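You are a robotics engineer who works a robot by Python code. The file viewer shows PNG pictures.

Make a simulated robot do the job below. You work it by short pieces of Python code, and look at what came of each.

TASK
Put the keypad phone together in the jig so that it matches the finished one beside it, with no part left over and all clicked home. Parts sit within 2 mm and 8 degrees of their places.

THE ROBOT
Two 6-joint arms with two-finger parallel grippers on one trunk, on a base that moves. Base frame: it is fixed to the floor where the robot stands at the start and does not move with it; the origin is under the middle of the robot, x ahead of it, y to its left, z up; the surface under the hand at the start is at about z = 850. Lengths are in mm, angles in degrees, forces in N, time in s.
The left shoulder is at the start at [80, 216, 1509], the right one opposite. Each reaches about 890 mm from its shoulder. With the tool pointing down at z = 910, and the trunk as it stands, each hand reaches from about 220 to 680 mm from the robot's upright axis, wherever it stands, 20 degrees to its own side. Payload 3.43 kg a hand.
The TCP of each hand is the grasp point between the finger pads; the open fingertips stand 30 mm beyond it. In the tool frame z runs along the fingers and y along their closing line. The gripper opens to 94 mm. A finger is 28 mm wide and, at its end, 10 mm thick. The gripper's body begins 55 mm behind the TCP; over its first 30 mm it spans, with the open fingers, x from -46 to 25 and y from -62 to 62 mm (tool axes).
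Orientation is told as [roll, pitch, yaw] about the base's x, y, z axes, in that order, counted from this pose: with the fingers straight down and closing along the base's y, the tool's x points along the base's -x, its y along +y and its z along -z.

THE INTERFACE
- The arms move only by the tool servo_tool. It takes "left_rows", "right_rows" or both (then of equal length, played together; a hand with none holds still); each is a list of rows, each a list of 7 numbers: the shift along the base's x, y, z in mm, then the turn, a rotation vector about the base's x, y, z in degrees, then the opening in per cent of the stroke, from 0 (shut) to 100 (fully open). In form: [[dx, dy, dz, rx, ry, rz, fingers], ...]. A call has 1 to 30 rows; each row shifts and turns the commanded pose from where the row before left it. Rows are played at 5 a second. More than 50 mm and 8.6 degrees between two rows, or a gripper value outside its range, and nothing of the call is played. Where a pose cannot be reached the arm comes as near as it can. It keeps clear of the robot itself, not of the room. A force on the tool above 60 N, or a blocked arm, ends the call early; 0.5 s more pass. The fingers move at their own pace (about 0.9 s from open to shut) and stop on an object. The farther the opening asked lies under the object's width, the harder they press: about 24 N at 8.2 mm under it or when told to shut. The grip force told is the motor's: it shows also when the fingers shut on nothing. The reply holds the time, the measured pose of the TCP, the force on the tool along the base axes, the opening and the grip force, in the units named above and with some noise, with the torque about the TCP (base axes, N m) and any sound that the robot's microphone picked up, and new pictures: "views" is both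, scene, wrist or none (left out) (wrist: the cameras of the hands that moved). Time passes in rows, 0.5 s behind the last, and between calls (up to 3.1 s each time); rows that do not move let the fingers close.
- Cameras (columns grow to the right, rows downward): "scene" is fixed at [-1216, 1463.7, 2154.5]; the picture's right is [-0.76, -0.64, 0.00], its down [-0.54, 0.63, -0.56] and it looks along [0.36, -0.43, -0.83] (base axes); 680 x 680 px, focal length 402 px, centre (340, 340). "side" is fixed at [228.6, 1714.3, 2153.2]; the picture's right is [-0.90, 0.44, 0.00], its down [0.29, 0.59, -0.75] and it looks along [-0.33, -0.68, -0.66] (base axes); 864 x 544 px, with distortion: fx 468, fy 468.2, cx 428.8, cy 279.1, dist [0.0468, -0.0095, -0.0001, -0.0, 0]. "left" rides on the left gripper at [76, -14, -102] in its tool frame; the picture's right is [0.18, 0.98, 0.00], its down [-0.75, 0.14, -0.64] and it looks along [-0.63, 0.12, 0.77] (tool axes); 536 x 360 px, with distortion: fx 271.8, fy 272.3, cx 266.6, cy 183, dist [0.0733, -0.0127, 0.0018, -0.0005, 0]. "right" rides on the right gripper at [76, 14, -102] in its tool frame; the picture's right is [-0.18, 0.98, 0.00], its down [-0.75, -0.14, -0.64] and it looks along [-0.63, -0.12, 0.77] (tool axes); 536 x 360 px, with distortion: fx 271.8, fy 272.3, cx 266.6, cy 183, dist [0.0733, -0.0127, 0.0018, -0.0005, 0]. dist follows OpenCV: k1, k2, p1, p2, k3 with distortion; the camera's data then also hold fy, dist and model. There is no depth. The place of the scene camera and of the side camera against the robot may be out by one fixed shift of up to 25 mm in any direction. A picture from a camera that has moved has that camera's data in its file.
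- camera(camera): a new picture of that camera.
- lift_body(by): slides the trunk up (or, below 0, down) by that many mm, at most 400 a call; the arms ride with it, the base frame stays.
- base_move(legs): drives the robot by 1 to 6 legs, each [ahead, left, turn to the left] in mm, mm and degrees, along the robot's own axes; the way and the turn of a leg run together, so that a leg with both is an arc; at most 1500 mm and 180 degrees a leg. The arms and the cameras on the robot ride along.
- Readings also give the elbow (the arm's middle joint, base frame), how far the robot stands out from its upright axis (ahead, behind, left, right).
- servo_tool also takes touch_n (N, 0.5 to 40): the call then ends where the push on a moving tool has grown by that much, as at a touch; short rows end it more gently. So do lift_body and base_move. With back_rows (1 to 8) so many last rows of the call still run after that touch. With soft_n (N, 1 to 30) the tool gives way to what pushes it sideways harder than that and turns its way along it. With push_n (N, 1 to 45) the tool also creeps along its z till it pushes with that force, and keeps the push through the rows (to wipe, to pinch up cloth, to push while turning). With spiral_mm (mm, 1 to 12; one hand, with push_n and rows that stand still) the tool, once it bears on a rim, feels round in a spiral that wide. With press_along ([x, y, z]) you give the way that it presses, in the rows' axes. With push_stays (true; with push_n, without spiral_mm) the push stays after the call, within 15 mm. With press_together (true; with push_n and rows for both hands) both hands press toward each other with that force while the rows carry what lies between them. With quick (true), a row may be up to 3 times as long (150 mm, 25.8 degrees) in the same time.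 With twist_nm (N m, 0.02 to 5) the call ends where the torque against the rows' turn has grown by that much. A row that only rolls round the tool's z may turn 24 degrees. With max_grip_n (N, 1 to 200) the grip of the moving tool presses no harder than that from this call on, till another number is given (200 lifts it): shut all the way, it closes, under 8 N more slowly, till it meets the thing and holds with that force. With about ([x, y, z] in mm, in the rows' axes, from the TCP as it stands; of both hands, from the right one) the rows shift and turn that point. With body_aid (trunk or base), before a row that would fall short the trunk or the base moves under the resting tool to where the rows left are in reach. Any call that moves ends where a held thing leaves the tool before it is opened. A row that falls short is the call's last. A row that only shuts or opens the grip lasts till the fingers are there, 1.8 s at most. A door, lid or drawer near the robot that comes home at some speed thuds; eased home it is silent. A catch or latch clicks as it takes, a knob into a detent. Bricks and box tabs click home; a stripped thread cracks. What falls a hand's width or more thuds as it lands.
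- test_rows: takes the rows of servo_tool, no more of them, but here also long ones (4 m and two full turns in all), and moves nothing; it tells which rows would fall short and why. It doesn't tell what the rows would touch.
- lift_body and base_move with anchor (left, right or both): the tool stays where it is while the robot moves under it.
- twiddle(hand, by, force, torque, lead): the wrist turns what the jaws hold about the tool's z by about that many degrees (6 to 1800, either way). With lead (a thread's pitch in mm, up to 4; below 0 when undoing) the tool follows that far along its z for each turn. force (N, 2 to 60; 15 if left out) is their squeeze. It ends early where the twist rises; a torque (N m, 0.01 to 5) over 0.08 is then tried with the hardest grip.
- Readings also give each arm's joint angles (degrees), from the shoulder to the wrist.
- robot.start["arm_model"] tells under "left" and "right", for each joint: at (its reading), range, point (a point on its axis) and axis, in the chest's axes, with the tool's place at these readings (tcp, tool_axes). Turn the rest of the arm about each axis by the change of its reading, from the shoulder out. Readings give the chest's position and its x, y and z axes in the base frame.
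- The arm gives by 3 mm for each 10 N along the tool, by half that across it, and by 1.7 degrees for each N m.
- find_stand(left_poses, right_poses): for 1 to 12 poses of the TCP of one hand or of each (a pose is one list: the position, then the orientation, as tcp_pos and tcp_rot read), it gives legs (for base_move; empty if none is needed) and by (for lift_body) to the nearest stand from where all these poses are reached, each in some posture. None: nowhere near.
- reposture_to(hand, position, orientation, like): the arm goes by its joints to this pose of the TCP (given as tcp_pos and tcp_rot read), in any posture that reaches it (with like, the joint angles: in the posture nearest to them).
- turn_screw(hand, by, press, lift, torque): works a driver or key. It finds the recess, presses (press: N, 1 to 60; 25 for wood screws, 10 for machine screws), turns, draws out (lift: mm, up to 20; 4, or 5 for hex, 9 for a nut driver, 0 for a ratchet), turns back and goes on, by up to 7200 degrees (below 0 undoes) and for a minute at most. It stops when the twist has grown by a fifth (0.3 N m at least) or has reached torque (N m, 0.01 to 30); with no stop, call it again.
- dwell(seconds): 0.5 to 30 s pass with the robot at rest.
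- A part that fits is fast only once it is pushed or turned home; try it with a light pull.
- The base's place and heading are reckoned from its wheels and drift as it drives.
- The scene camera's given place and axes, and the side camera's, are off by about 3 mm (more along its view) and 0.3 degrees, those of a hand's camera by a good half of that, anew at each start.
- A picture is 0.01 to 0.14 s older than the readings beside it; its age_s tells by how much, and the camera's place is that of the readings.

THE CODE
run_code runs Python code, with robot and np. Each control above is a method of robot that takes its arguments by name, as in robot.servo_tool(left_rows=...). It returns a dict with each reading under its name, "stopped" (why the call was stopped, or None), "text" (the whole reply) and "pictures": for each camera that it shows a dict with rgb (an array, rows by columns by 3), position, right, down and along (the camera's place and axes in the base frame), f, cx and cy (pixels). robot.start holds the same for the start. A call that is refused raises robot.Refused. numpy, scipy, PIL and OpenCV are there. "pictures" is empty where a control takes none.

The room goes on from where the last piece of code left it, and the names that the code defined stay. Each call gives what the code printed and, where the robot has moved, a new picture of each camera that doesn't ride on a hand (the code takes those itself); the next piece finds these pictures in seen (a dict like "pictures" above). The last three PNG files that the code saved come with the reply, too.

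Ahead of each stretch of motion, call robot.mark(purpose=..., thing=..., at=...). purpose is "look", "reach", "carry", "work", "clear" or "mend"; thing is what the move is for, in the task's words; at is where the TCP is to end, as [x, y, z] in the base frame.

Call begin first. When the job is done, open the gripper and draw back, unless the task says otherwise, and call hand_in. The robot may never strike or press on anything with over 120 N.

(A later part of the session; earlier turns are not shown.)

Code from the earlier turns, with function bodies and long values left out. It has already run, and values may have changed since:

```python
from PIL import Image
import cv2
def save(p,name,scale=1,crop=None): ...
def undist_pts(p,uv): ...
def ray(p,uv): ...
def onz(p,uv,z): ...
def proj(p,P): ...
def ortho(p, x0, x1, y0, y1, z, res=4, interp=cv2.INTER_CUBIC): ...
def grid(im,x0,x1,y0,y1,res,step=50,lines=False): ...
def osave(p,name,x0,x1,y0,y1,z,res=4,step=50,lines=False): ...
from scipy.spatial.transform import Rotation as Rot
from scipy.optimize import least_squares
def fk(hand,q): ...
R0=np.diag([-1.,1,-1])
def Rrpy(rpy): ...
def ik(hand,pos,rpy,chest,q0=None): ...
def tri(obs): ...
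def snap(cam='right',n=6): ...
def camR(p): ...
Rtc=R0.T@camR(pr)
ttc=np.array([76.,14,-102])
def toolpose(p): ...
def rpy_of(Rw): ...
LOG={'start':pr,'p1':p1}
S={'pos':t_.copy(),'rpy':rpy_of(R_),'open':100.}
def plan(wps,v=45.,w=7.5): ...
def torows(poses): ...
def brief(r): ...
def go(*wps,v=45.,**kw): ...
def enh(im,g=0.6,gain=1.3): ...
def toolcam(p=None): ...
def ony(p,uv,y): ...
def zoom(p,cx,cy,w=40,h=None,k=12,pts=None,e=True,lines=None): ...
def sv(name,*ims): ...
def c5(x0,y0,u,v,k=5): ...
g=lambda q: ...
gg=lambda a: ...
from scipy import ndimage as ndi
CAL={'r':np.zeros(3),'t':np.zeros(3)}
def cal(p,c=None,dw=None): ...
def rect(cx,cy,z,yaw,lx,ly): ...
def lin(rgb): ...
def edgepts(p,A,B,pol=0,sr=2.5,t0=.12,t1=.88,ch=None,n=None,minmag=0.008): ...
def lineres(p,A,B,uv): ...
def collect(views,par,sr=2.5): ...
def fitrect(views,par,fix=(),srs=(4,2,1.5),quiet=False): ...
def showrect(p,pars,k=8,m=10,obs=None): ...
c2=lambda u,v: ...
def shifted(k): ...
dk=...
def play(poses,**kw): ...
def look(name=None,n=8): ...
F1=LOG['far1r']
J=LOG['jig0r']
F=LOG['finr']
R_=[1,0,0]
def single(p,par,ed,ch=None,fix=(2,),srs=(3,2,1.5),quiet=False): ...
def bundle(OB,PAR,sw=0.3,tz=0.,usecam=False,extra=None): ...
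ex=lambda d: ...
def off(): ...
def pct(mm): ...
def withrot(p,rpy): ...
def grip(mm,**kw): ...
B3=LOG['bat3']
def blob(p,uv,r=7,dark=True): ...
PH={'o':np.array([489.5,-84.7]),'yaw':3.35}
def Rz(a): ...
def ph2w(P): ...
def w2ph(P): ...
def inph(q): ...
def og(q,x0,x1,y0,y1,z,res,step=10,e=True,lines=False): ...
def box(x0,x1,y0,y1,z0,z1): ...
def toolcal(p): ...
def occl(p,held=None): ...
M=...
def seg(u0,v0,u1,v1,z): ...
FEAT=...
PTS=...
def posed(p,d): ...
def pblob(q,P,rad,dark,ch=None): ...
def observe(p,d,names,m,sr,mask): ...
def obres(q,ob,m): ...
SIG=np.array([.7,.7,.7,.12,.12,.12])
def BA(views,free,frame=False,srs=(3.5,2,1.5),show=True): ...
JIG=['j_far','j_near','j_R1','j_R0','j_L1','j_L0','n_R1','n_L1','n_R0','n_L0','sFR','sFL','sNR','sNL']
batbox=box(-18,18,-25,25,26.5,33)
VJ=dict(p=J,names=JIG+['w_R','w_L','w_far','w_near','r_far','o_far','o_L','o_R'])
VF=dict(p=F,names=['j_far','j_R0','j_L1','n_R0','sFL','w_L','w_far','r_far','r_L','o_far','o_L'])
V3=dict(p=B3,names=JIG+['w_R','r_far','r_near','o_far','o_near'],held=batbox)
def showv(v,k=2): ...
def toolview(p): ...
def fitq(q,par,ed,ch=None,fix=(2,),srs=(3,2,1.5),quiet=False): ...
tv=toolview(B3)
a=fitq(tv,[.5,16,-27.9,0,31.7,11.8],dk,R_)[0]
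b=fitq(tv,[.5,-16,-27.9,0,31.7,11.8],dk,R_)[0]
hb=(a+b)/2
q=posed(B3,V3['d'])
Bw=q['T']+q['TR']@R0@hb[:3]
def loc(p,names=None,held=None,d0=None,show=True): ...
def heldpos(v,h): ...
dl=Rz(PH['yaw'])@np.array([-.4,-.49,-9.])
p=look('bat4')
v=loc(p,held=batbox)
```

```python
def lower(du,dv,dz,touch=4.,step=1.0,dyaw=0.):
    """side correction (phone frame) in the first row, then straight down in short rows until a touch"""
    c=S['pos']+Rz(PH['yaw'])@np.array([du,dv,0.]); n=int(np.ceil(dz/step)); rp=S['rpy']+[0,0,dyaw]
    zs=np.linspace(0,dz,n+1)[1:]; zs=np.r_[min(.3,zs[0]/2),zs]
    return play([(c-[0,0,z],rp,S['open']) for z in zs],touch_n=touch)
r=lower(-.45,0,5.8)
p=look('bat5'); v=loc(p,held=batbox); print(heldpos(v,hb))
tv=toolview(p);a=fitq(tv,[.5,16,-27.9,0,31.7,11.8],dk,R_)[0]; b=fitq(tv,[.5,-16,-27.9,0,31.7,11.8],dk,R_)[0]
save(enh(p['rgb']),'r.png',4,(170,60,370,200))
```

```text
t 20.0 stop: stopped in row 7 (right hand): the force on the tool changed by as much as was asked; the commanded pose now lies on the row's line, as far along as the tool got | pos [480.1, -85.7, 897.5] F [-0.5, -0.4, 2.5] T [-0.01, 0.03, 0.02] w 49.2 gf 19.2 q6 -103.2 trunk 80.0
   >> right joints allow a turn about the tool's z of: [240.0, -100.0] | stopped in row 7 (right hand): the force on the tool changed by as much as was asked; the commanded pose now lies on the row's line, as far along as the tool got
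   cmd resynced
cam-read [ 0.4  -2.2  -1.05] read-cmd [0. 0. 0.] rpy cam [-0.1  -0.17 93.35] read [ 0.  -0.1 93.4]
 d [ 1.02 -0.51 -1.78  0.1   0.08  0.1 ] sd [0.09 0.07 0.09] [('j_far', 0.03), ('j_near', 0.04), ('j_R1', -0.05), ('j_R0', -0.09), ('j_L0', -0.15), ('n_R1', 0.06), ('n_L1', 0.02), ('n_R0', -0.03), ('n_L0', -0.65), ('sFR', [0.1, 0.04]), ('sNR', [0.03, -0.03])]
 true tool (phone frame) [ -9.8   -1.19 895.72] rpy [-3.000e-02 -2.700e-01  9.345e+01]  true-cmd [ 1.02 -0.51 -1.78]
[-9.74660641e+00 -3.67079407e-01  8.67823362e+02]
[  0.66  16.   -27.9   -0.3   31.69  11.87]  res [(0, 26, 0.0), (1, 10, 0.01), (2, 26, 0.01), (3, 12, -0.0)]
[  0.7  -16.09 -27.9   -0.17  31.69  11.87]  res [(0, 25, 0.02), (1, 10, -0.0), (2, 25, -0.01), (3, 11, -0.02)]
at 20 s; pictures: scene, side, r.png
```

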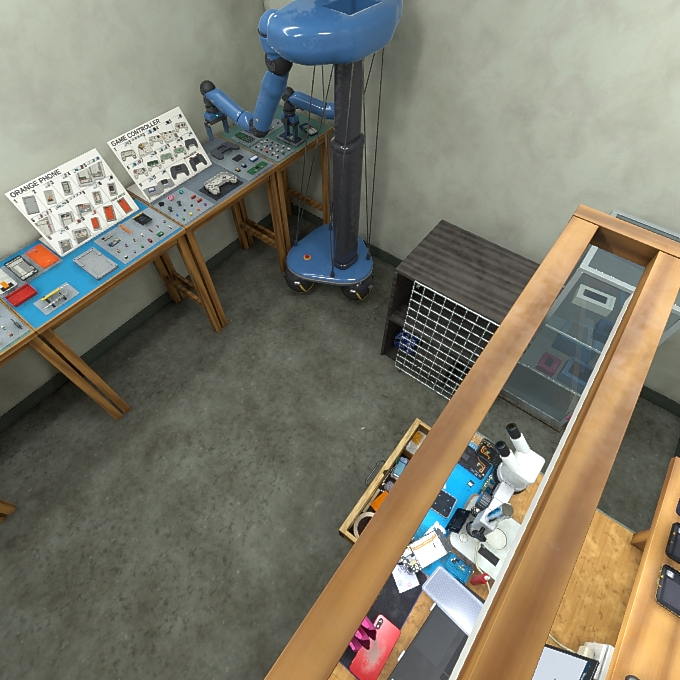

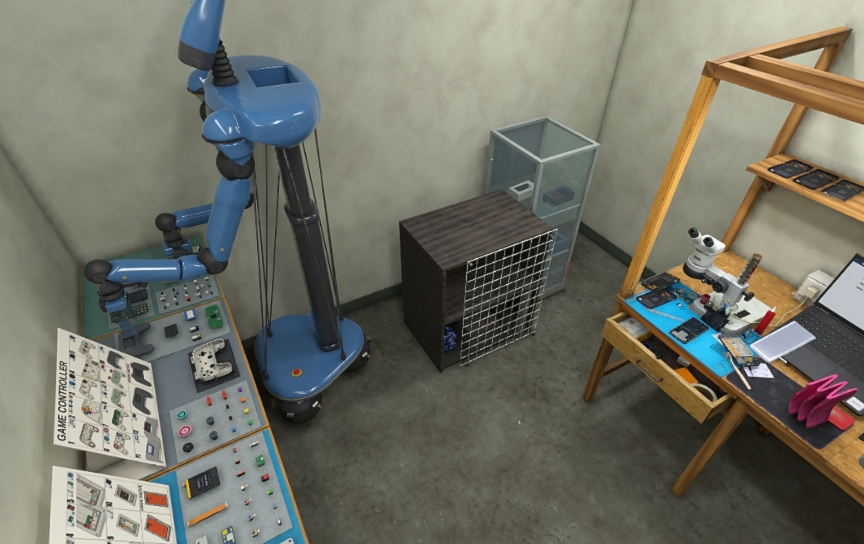

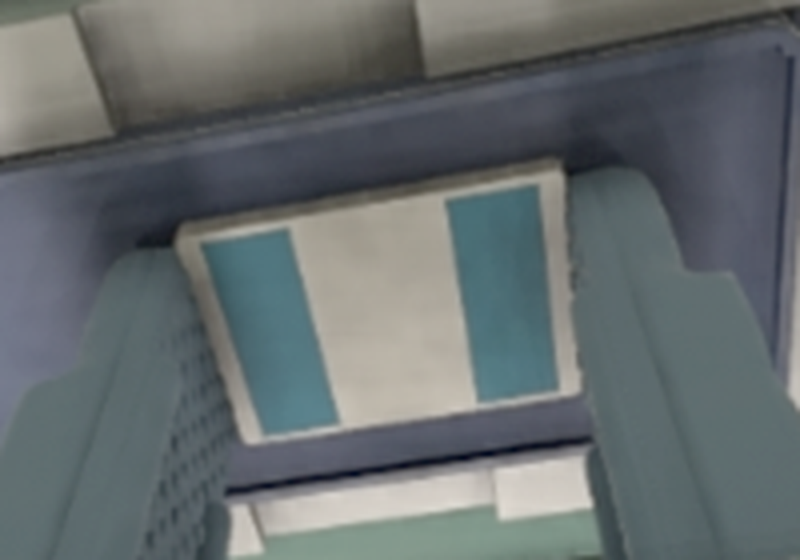

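```python
S['pos']=np.array([LOG['bat4']['cmd'][0]-.45,LOG['bat4']['cmd'][1]-.03,895.72+1.3])
def play(poses,**kw):
    rows=torows(poses); r=None
    for i in range(0,len(rows),30):
        r=robot.servo_tool(right_rows=rows[i:i+30],views='none',**kw); brief(r)
        if r['stopped']: break
    S['r']=r; k=len(poses)-1
    if r['stopped']:
        import re
        m_=re.search(r'row (\d+)',r['stopped']); k=min(k,i+int(m_.group(1))-1) if m_ else k
    S['pos']=np.array(poses[k][0],float); S['rpy']=np.array(poses[k][1],float); S['open']=poses[k][2]
    if r['stopped'] or 'push_n' in kw: S['pos'][2]=r['right_tcp_pos'][2]; S['zdirty']=True
    if 'spiral_mm' in kw or 'soft_n' in kw: S['pos']=np.array(r['right_tcp_pos'],float)
    return r
def brief(r):
    print('t',r['t'],'| pos',r['right_tcp_pos'],'F',r['right_force'],'T',r['right_wrist_torque'],'w',r['right_gripper_width'],'gf',r['right_finger_force'],'q6',r['right_joint angles'][5],'trunk',r['trunk travel left (down, up)'][1])
    ex=[l for l in r['text'].split('\n') if not l.startswith(('t:','left_','right_','trunk travel','robot x','stands out','chest ','right joints allow'))]
    if ex: print('   >>',' | '.join(ex))
c=S['pos']+Rz(PH['yaw'])@np.array([-.15,.55,0]); rp=S['rpy']; o=S['open']
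r=play([(c+[0,0,z],rp,o) for z in(.5,.5,-.2,-.9,-1.6,-2.3,-3.)],touch_n=4)
p=look('bat6'); v=loc(p,held=batbox,show=False); print(heldpos(v,hb))
save(enh(p['rgb']),'r.png',4,(170,60,370,200))
```

```text
t 21.8 | pos [480.3, -85.5, 897.5] F [0.3, -1.1, 1.0] T [-0.02, 0.04, 0.0] w 49.2 gf 18.9 q6 -103.3 trunk 80.0
   >> stopped in row 6 (right hand): the force on the tool changed by as much as was asked; the commanded pose now lies on the row's line, as far along as the tool got
cam-read [ 0.34 -2.13 -1.16] read-cmd [ 0.3 -0.5  0. ] rpy cam [-1.000e-02 -1.000e-01  9.335e+01] read [ 0.  -0.1 93.4]
 true tool (phone frame) [ -9.62  -0.94 895.66] rpy [ 7.000e-02 -2.100e-01  9.345e+01]  true-cmd [ 1.29 -0.95 -1.84]
[-9.61212703e+00 -1.48454036e-01  8.67763574e+02]
at 22 s; pictures: scene, side, r.png
```

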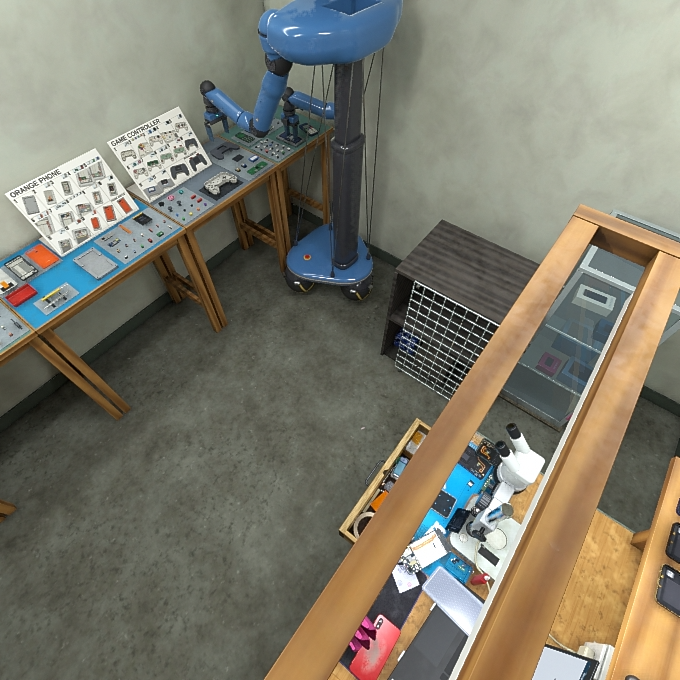

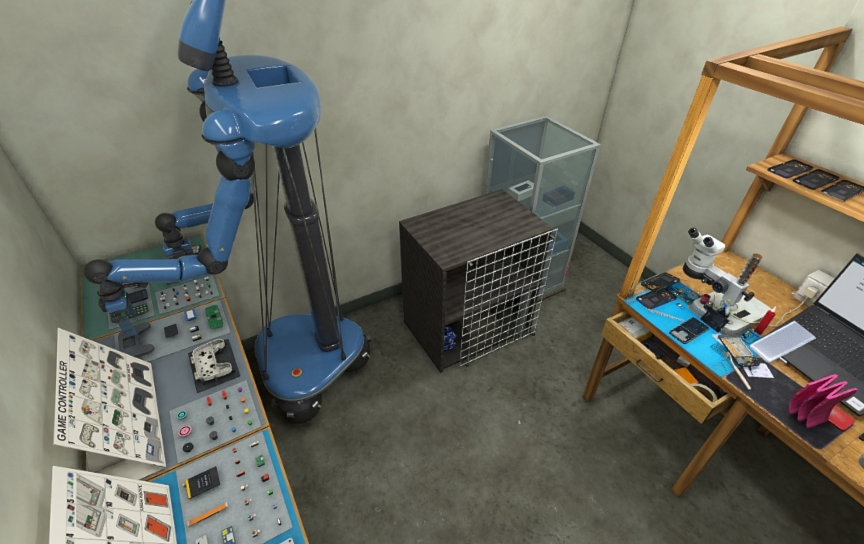

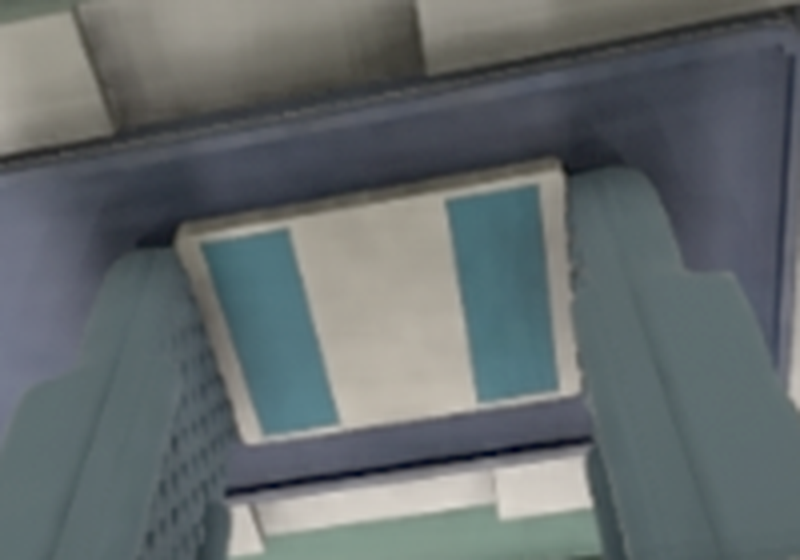

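```python
def ovl(q,rects,cx,cy,w,h,k):
    Ls=[]
    for par in rects:
        C=rect(*par); Ls.append(proj(q,np.concatenate([np.linspace(C[i],C[(i+1)%4],8) for i in range(4)])))
    return zoom(q,cx,cy,w,h,k,lines=Ls)
q=inph(v['q']); hp=heldpos(v,hb)
wl=[-9.93,0,M['zf'],0,50.6,34.8]
im=np.vstack([zoom(q,265,110,110,36,10),ovl(q,[wl],265,110,110,36,10),ovl(q,[[hp[0],hp[1],hp[2],0,50,34],[hp[0],hp[1],hp[2]-4,0,50,34]],265,110,110,36,10)])
sv('a.png',im)
# side face profile of the held battery
for nm in ['bat3','bat6']:
    tv=toolview(LOG[nm]); xs=np.arange(-12,-23,-.25)
    pr_=np.mean([ndi.map_coordinates(LOG[nm]['rgb'].mean(2),proj(tv,[[x,y,-27.9] for x in xs])[:,::-1].T,order=3) for y in np.linspace(-6,6,13)],0)
    print(nm,dict(zip(xs,np.round(pr_).astype(int).tolist())))
```

```text
bat3 {np.float64(-12.0): 105, np.float64(-12.25): 104, np.float64(-12.5): 104, np.float64(-12.75): 103, np.float64(-13.0): 103, np.float64(-13.25): 103, np.float64(-13.5): 103, np.float64(-13.75): 103, np.float64(-14.0): 103, np.float64(-14.25): 103, np.float64(-14.5): 103, np.float64(-14.75): 104, np.float64(-15.0): 104, np.float64(-15.25): 104, np.float64(-15.5): 104, np.float64(-15.75): 103, np.float64(-16.0): 101, np.float64(-16.25): 96, np.float64(-16.5): 92, np.float64(-16.75): 90, np.float64(-17.0): 90, np.float64(-17.25): 90, np.float64(-17.5): 90, np.float64(-17.75): 86, np.float64(-18.0): 72, np.float64(-18.25): 51, np.float64(-18.5): 29, np.float64(-18.75): 12, np.float64(-19.0): 3, np.float64(-19.25): 2, np.float64(-19.5): 4, np.float64(-19.75): 5, np.float64(-20.0): 5, np.float64(-20.25): 5, np.float64(-20.5): 5, np.float64(-20.75): 5, np.float64(-21.0): 5, np.float64(-21.25): 5, np.float64(-21.5): 5, np.float64(-21.75): 5, np.float64(-22.0): 5, np.float64(-22.25): 5, np.float64(-22.5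): 5, np.float64(-22.75): 5}
bat6 {np.float64(-12.0): 104, np.float64(-12.25): 104, np.float64(-12.5): 103, np.float64(-12.75): 103, np.float64(-13.0): 103, np.float64(-13.25): 103, np.float64(-13.5): 103, np.float64(-13.75): 103, np.float64(-14.0): 103, np.float64(-14.25): 103, np.float64(-14.5): 103, np.float64(-14.75): 103, np.float64(-15.0): 103, np.float64(-15.25): 104, np.float64(-15.5): 105, np.float64(-15.75): 103, np.float64(-16.0): 93, np.float64(-16.25): 77, np.float64(-16.5): 59, np.float64(-16.75): 46, np.float64(-17.0): 40, np.float64(-17.25): 38, np.float64(-17.5): 38, np.float64(-17.75): 34, np.float64(-18.0): 27, np.float64(-18.25): 20, np.float64(-18.5): 15, np.float64(-18.75): 13, np.float64(-19.0): 14, np.float64(-19.25): 16, np.float64(-19.5): 18, np.float64(-19.75): 19, np.float64(-20.0): 20, np.float64(-20.25): 22, np.float64(-20.5): 23, np.float64(-20.75): 23, np.float64(-21.0): 24, np.float64(-21.25): 24, np.float64(-21.5): 24, np.float64(-21.75): 25, np.float64(-22.0): 26, np.float64(-22.25): 26, np.float64(-22.5): 27, np.float64(-22.75): 28}
at 22 s; pictures: a.png
```

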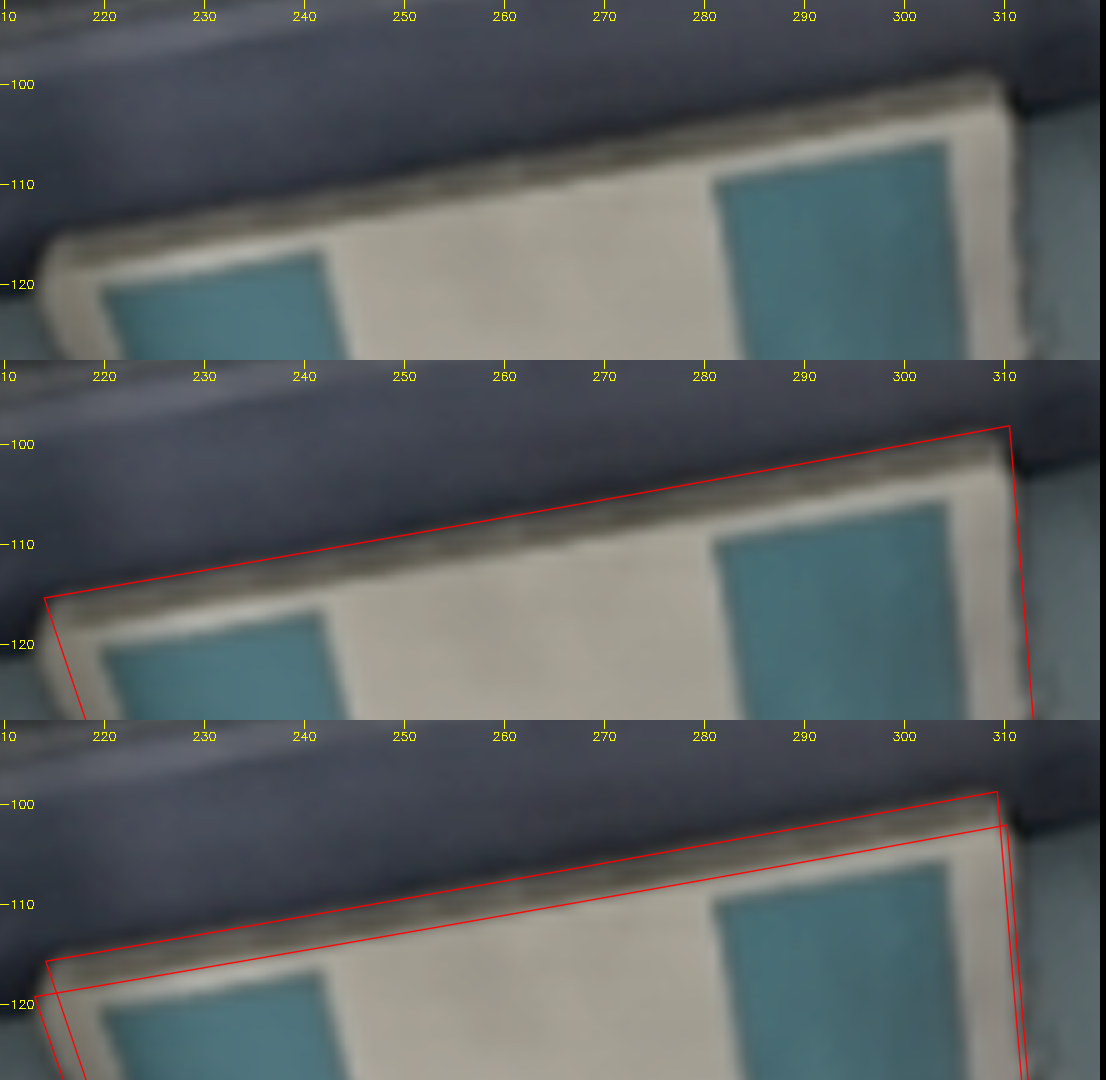

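```python
robot.mark(purpose='work',thing='battery',at=[481,-85,894])
def still(n): return [(S['pos'].copy(),S['rpy'].copy(),S['open'])]*n
c=S['pos']; rp=S['rpy']; o=S['open']
r=play([(c+[0,0,z],rp,o) for z in(-1.2,-2.4,-2.4,-2.4,-2.4,-2.4)])
p=look('bat7'); v=loc(p,held=batbox,show=False); print(heldpos(v,hb))
tv=toolview(p);a=fitq(tv,[.5,16,-27.9,0,31.7,11.8],dk,R_)[0]; b=fitq(tv,[.5,-16,-27.9,0,31.7,11.8],dk,R_)[0]
```

```text
t 23.0 | pos [480.2, -85.2, 897.4] F [-1.4, -0.6, 5.4] T [-0.05, 0.07, -0.06] w 49.2 gf 19.3 q6 -103.3 trunk 80.0
cam-read [ 0.85 -0.83 -0.2 ] read-cmd [ 0.2 -0.2  2.3] rpy cam [-3.000e-02 -1.500e-01  9.345e+01] read [ 0.  -0.1 93.4]
 true tool (phone frame) [-9.7300e+00 -6.6000e-01  8.9566e+02] rpy [ 7.000e-02 -2.300e-01  9.343e+01]  true-cmd [ 1.17 -0.68  0.56]
[-9.72248031e+00  1.34202479e-01  8.67761171e+02]
[  0.66  16.   -27.9   -0.3   31.69  11.87]  res [(0, 26, 0.01), (1, 10, 0.02), (2, 26, 0.01), (3, 12, -0.0)]
[  0.7  -16.09 -27.9   -0.16  31.69  11.87]  res [(0, 25, -0.0), (1, 10, -0.01), (2, 25, -0.0), (3, 11, -0.02)]
at 23 s; pictures: scene, side
```

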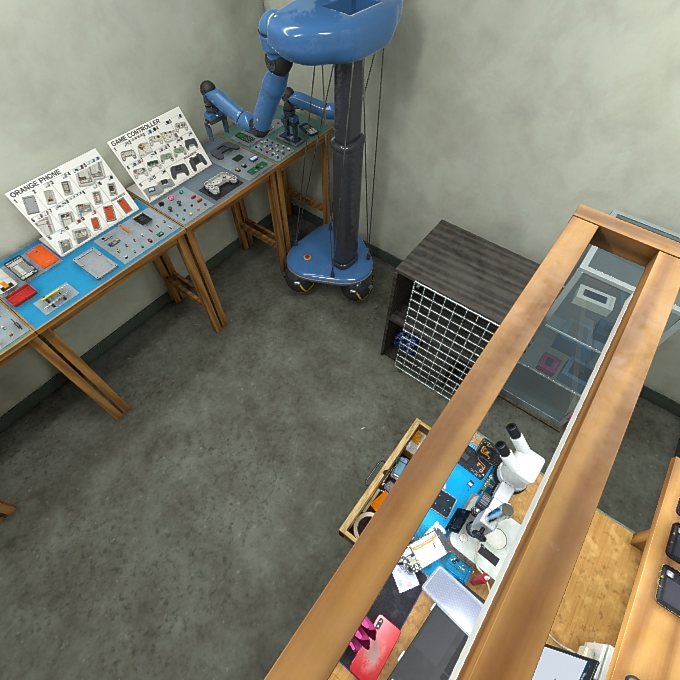

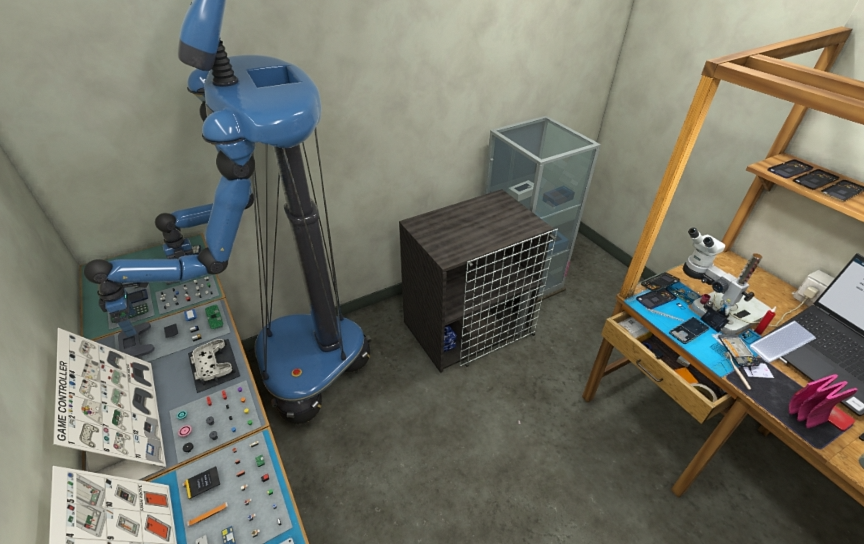

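```python
robot.mark(purpose='clear',thing='battery',at=[481,-85,901])
c=S['pos']; rp=S['rpy']
r=play([(c+[0,0,2.2],rp,pct(50)),(c+[0,0,2.6],rp,pct(55)),(c+[0,0,2.6],rp,pct(55)),(c+[0,0,2.6],rp,pct(55)),(c+[0,0,6],rp,pct(55)),(c+[0,0,8],rp,pct(55))])
p=look('bat8'); v=loc(p,show=False); q=inph(v['q'])
def batfit(q,z):
    a=fitq(q,[-9.8-16,0,z,0,11.8,31.7],dk,R_,srs=(5,3,1.5),quiet=True)[0]; b=fitq(q,[-9.8+16,0,z,0,11.8,31.7],dk,R_,srs=(5,3,1.5),quiet=True)[0]
    d=np.linalg.norm(a[:2]-b[:2]); h=q['position'][2]-z
    print(np.round((a+b)/2,2),round(d,2),'z from scale',round(q['position'][2]-h*32.09/d,2))
batfit(q,864); batfit(q,867)
save(enh(p['rgb']),'r.png',4,(170,60,370,200))
```

```text
t 24.7 | pos [480.6, -84.2, 901.9] F [0.1, -0.8, 0.3] T [0.0, -0.04, -0.02] w 55.1 gf 0.0 q6 -104.4 trunk 80.0
cam-read [-0.25 -1.22  0.15] read-cmd [ 0.6  0.8 -1.2] rpy cam [ 6.00e-02 -5.00e-02  9.34e+01] read [ 0.  -0.1 93.4]
 true tool (phone frame) [-1.0370e+01 -1.0000e-01  9.0156e+02] rpy [ 0.1  -0.19 93.44]  true-cmd [ 0.49 -0.15 -1.54]
[-9.590e+00  4.000e-02  8.640e+02 -1.700e-01  1.182e+01  3.150e+01] 31.97 z from scale 863.5
[-9.900e+00 -1.600e+00  8.670e+02 -1.700e-01  1.156e+01  3.082e+01] 31.28 z from scale 863.5
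at 25 s; pictures: scene, side, r.png
```

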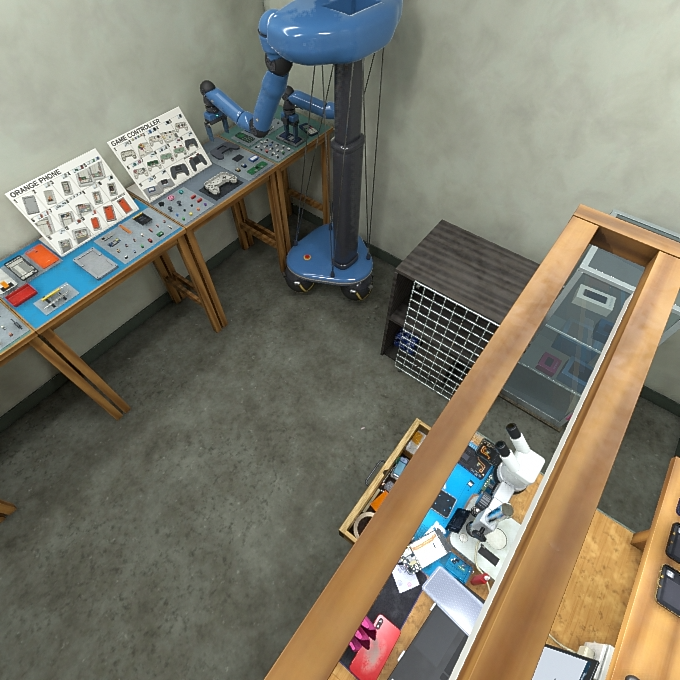

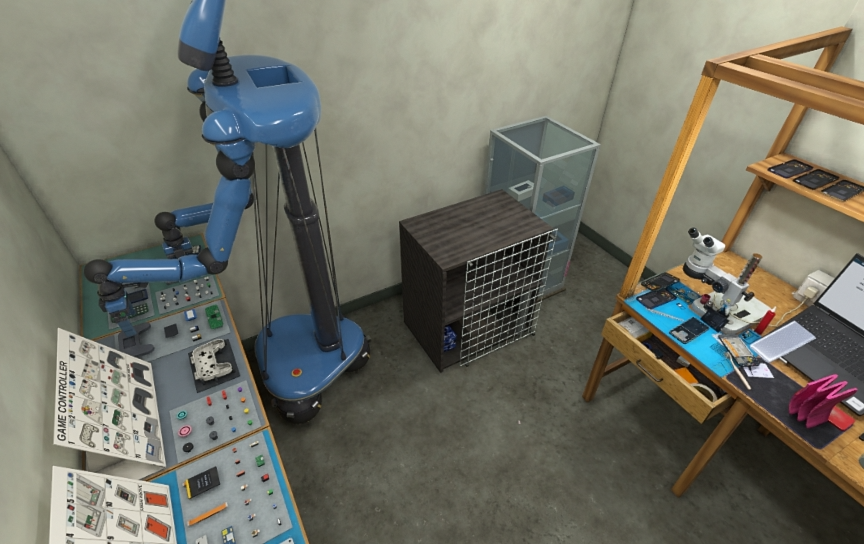

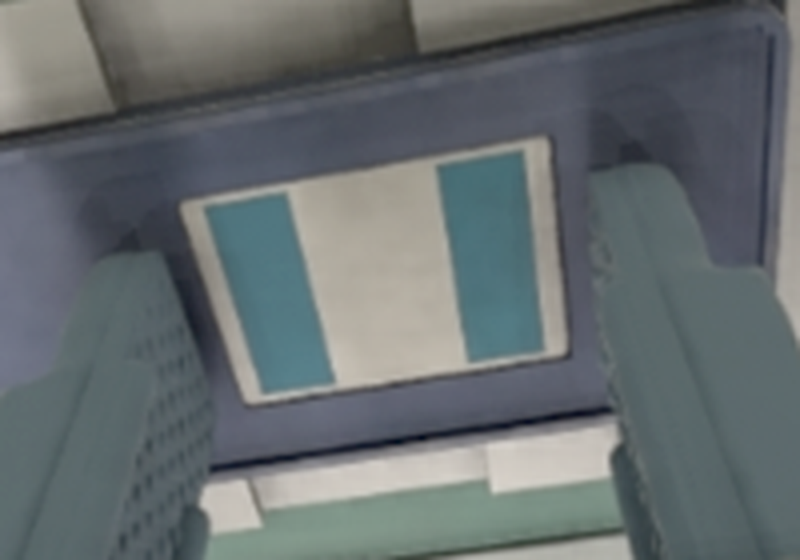

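```python
robot.mark(purpose='work',thing='battery',at=[481,-85,895.5])
c=S['pos']+[0.3,0,0]; rp=S['rpy']
r=play([(c+[0,0,z],rp,pct(w)) for z,w in((0,40),(-.5,25),(-1,15),(-2,15),(-4,15),(-6,15),(-8,15),(-10,15),(-12,15),(-14,15),(-15,15))],touch_n=16)
p=look('bat9'); v=loc(p,show=False)
save(enh(p['rgb']),'r.png',4,(170,60,370,200))
```

```text
t 28.2 | pos [481.3, -84.6, 895.3] F [0.3, 0.7, -0.1] T [0.0, -0.02, -0.01] w 15.3 gf 0.3 q6 -103.3 trunk 80.0
   >> stopped in row 11 (right hand): the force on the tool changed by as much as was asked; the commanded pose now lies on the row's line, as far along as the tool got
cam-read [-1.08 -1.59  1.47] read-cmd [1.  0.4 0. ] rpy cam [ 3.000e-02 -6.000e-02  9.346e+01] read [ 0.  -0.1 93.4]
 true tool (phone frame) [-9.7500e+00 -5.4000e-01  8.9532e+02] rpy [ 0.1  -0.18 93.46]  true-cmd [ 0.84 -0.55  0.02]
at 28 s; pictures: scene, side, r.png
```

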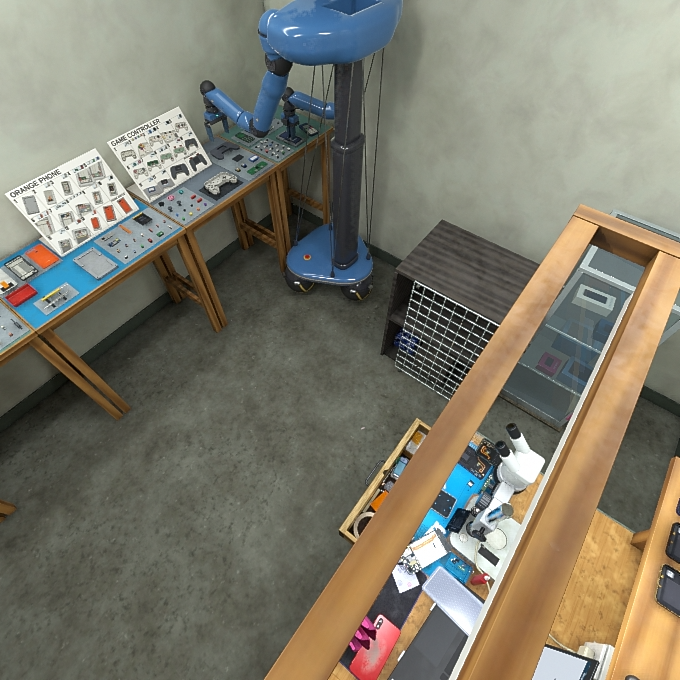

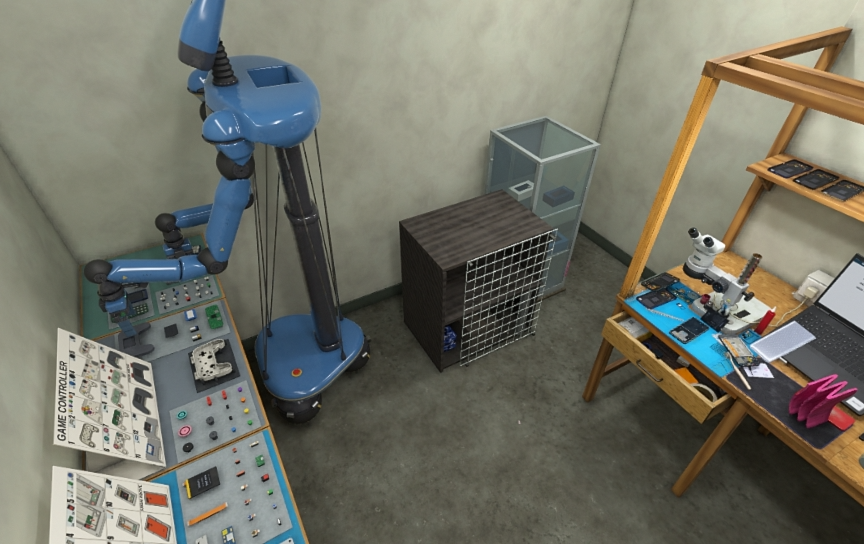

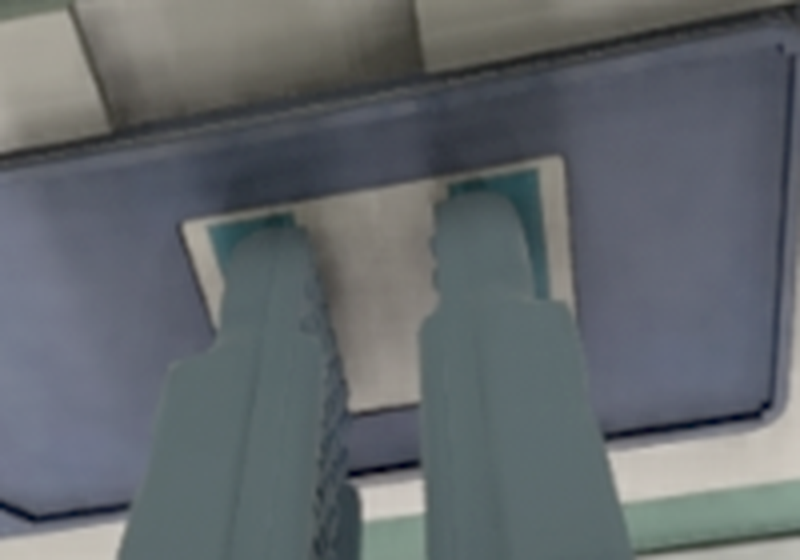

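```python
print(S['r']['text']); print([k for k in S['r']])
TIP=31.75
batfit(inph(v['q']),863.6)
osave(cal(F1),'o1.png',620,800,-50,110,862,5,10)
```

```text
t: 28.2
left_tcp_pos: [654.8, 278.4, 992.0]
left_tcp_rot: [0.1, -0.1, 0.1]
left_force: [-0.1, 1.2, 0.3]
left_wrist_torque: [-0.02, -0.02, -0.01]
left_gripper_width: 94.0
left_finger_force: 0.0
left_joint angles: [7.7, 21.4, 0.0, 92.2, 0.0, -113.7, -7.7]
left_elbow: [353.4, 237.8, 1103.5]
right_tcp_pos: [481.3, -84.6, 895.3]
right_tcp_rot: [0.0, -0.1, 93.4]
right_force: [0.3, 0.7, -0.1]
right_wrist_torque: [0.0, -0.02, -0.01]
right_gripper_width: 15.3
right_finger_force: 0.3
right_joint angles: [-24.1, -5.2, 0.0, 108.5, 0.0, -103.3, -69.3]
right_elbow: [194.0, -214.4, 1063.2]
right joints allow a turn about the tool's z of: [240.0, -100.0]
trunk travel left (down, up): [-760.0, 80.0]
robot x, y, heading: [108.8, -0.9, 0.1]
stands out: [595.0, 374.0, 341.0, 308.0]
chest position: [109.3, -0.1, 1427.5]
chest axes: [[1.0, -0.0008, -0.0003], [0.0008, 1.0, -0.0002], [0.0003, 0.0002, 1.0]]
stopped in row 11 (right hand): the force on the tool changed by as much as was asked; the commanded pose now lies on the row's line, as far along as the tool got
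['stopped', 'text', 't', 'left_tcp_pos', 'left_tcp_rot', 'left_force', 'left_wrist_torque', 'left_gripper_width', 'left_finger_force', 'left_joint angles', 'left_elbow', 'right_tcp_pos', 'right_tcp_rot', 'right_force', 'right_wrist_torque', 'right_gripper_width', 'right_finger_force', 'right_joint angles', 'right_elbow', "right joints allow a turn about the tool's z of", 'trunk travel left (down, up)', 'robot x, y, heading', 'stands out', 'chest position', 'chest axes', 'stopped in row 11 (right hand)', 'pictures']
[-9.520e+00  6.700e-01  8.636e+02 -1.560e+00  1.482e+01  3.317e+01] 29.84 z from scale 853.56
at 28 s; pictures: o1.png
```

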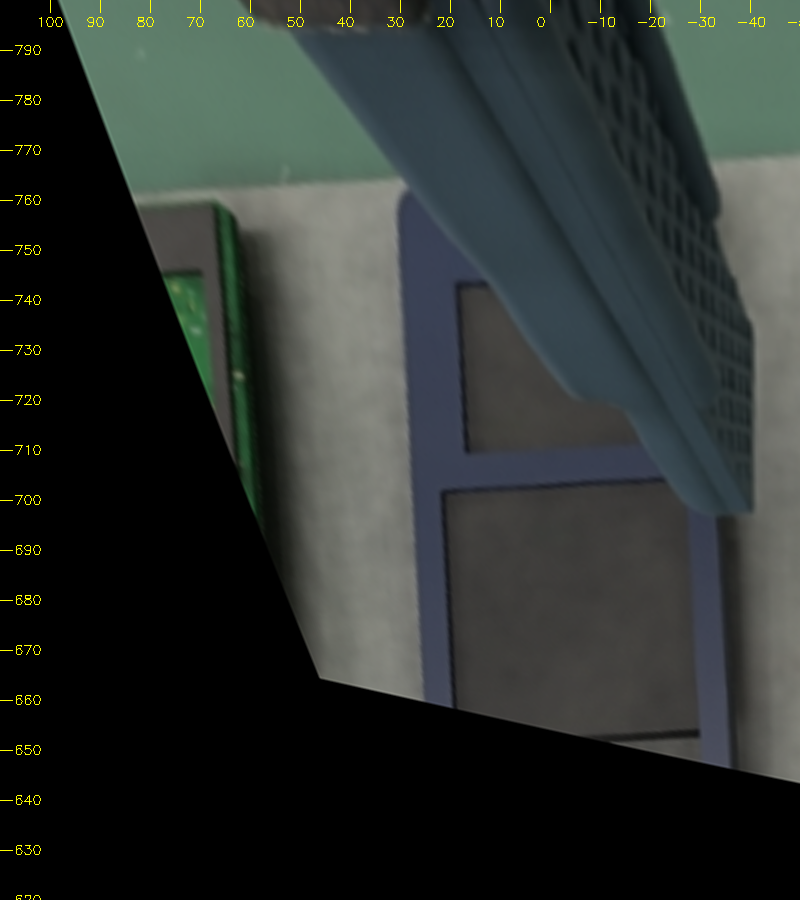

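```python
ch=np.array([107.,-0.5,1426.5])
for p_ in [[698,85,893],[690,84,912],[698,85,920],[703,-3,895]]:
    q_,e,el=ik('right',np.array(p_),[0,0,3.3],ch); print(p_,np.round(q_,1),round(e,2))
print(robot.test_rows(right_rows=[[0,0,25,0,0,0,70],[698-481,85+85,-2,0,0,-90,70],[0,0,-25,0,0,0,70]])['text'])
```

```text
[698, 85, 893] [-30.5  48.3   0.   27.2   0.  -75.5  27.2] 0.0
[690, 84, 912] [-30.8  42.9   0.   41.1   0.  -84.1  27.5] 0.0
[698, 85, 920] [-30.5  44.8   0.   39.1   0.  -83.9  27.2] 0.0
[703, -3, 895] [-22.4  36.2   0.   50.4   0.  -86.6  19.1] 0.0
every row is in reach
at 28 s; pictures: scene, side
```

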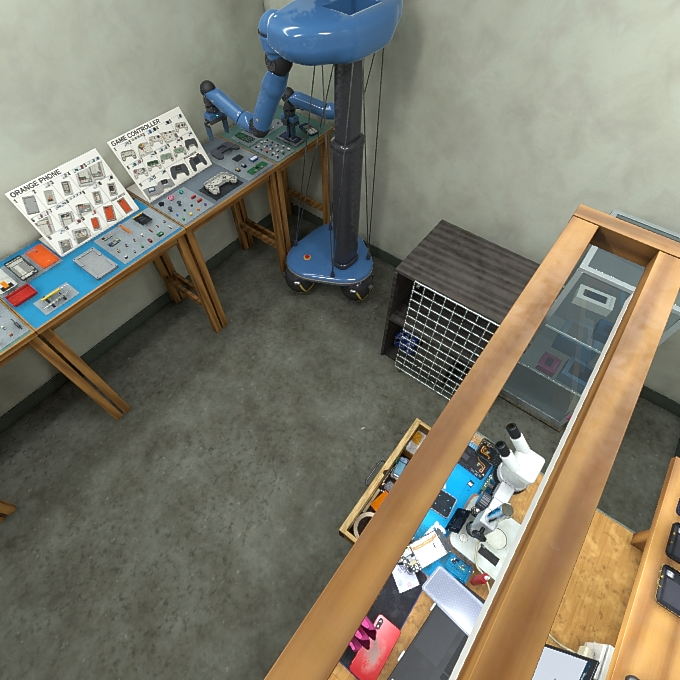

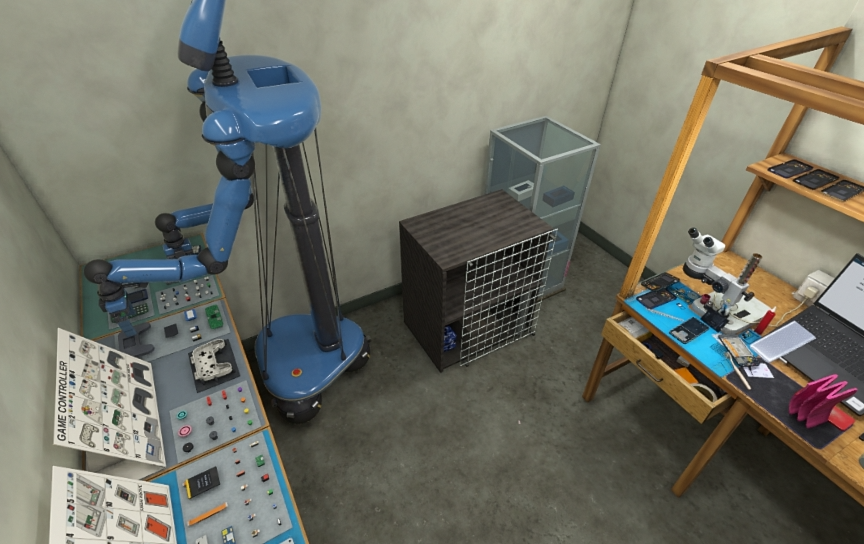

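```python
HIST=[]
_play=play
def play(poses,**kw):
    r=_play(poses,**kw); HIST.append(r['text']); return r
robot.mark(purpose='reach',thing='board',at=[697,85,894])
c=S['pos']
go((c+[3,2,14],[0,0,93.4],pct(20)),(c+[25,20,27],[0,0,82],pct(30)),([680,80,922],[0,0,6],pct(68)),([691,85,910],[0,0,3.35],pct(68)))
p=look('brd0'); save(p,'r.png',2); osave(cal(p),'o1.png',625,775,40,130,866,7,10)
```

```text
t 32.1 | pos [692.3, 84.8, 909.6] F [-0.1, 0.6, -0.4] T [0.0, -0.03, -0.01] w 68.3 gf 0.0 q6 -82.8 trunk 80.0
cam-read [-0.3  -0.38  1.27] read-cmd [ 1.3 -0.2 -0.4] rpy cam [-0.    0.1   3.32] read [-0.1  0.2  3.2]
at 32 s; pictures: scene, side, r.png, o1.png
```

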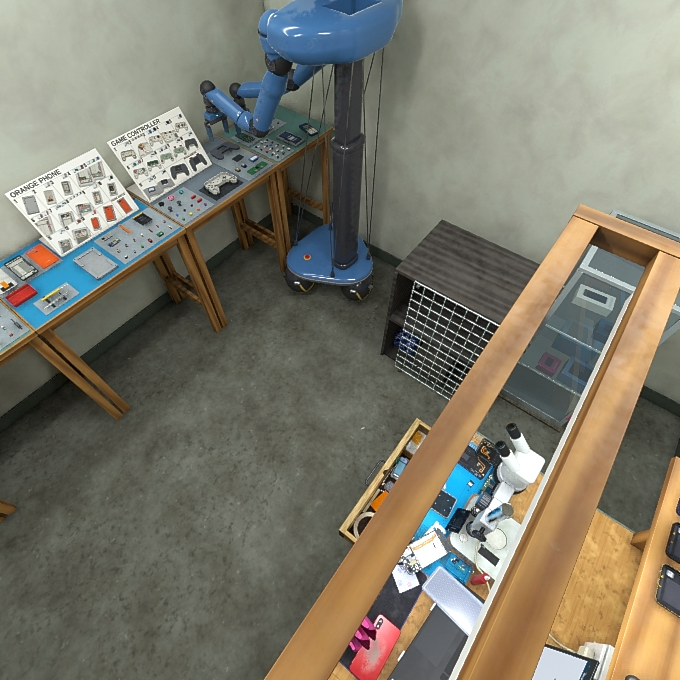

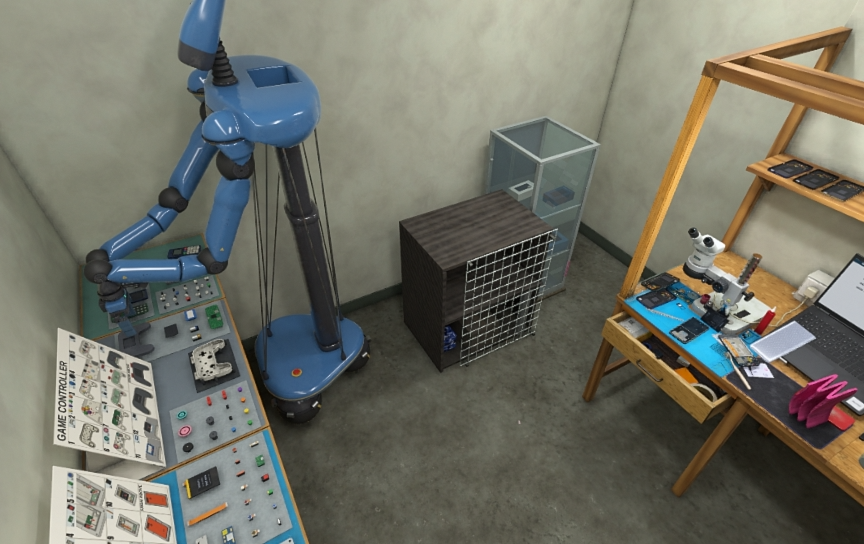

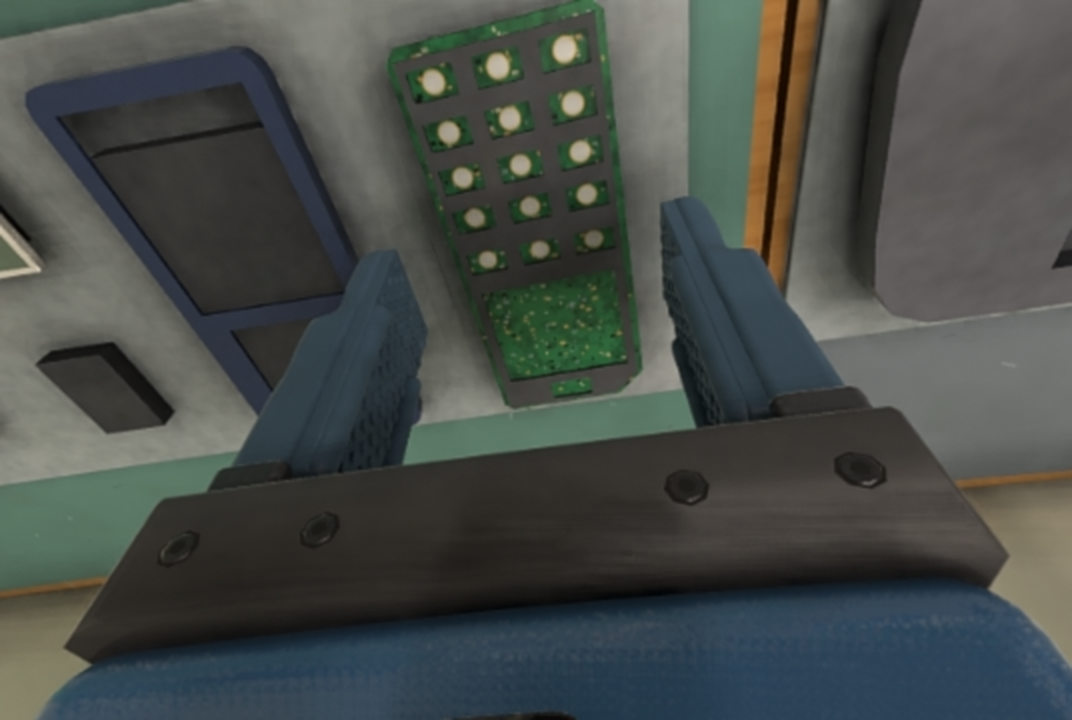

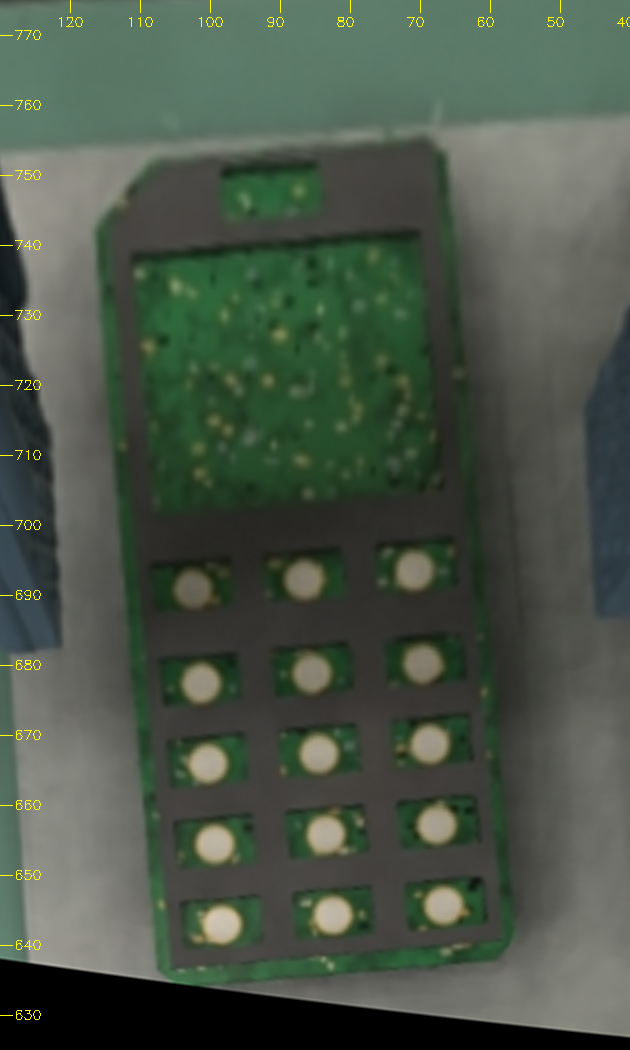

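```python
qJ=posed(J,VJ['d']); qF=posed(F,VF['d'])
def inframe(q,o,yaw):
    q=dict(q); q['position']=(np.asarray(q['position'])-np.r_[o[:2],0])@Rz(yaw)
    for k in['right','down','along']: q[k]=np.asarray(q[k])@Rz(yaw)
    return q
def ncc(a,b): a=a-a.mean(); b=b-b.mean(); return (a*b).sum()/np.sqrt((a*a).sum()*(b*b).sum())
fJ,fF=inframe(qJ,[481,-228.5],-11.1),inframe(qF,[481,-228.5],-11.1)
for z in np.arange(861,868,.5):
    a=gg(ortho(fJ,-52,-14,-20,20,z,4)); b=gg(ortho(fF,-52,-14,-20,20,z,4))
    print(z,round(ncc(a,b),3),np.round(np.array(cv2.phaseCorrelate(a,b,cv2.createHanningWindow(a.shape[::-1],cv2.CV_32F))[0])/4,2),end=' | ')
sv('a.png',og(fF,-75,75,-40,40,863.5,7),og(fJ,-75,75,-40,40,863.5,7))
BD=LOG['brd0']; qb=cal(BD)
def domes(q,guess,z):
    out=[]
    for g_ in guess:
        uv=pblob(q,np.array([g_[0],g_[1],z]),2.6,False,ch=[0,0,1]); out.append(onz(q,[uv],z)[0][:2] if uv is not None else [np.nan,np.nan])
    return np.array(out)
G=np.array([[u,v_] for u in(0,-13.4,-25,-36.5,-48) for v_ in(16,0,-16)])
gw=G@Rz(4.7)[:2,:2].T+[692.3,86.5]
D=domes(qb,gw,866); Dl=(D-D[1])@Rz(4.7)[:2,:2]; print(); print(np.round(Dl,2).tolist())
```

```text
861.0 0.558 [-1.2  -0.11] | 861.5 0.702 [-0.78 -0.15] | 862.0 0.837 [-0.38 -0.26] | 862.5 0.903 [-0.03 -0.29] | 863.0 0.86 [ 0.28 -0.39] | 863.5 0.722 [ 0.68 -0.38] | 864.0 0.544 [ 1.03 -0.47] | 864.5 0.384 [ 1.36 -0.57] | 865.0 0.268 [ 1.76 -0.58] | 865.5 0.19 [ 2.15 -0.67] | 866.0 0.132 [ 2.51 -0.66] | 866.5 0.082 [ 2.88 -0.75] | 867.0 0.038 [ 3.24 -0.85] | 867.5 0.006 [ 3.63 -0.9 ] | 
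[[-0.04, 15.96], [0.0, 0.0], [0.05, -15.77], [-13.5, 15.91], [-13.38, 0.01], [-13.32, -15.85], [-25.01, 15.92], [-24.91, -0.03], [-24.85, -15.93], [-36.53, 15.83], [-36.55, -0.09], [-36.4, -15.96], [-48.08, 15.82], [-48.01, -0.07], [-47.94, -16.03]]
at 32 s; pictures: a.png
```

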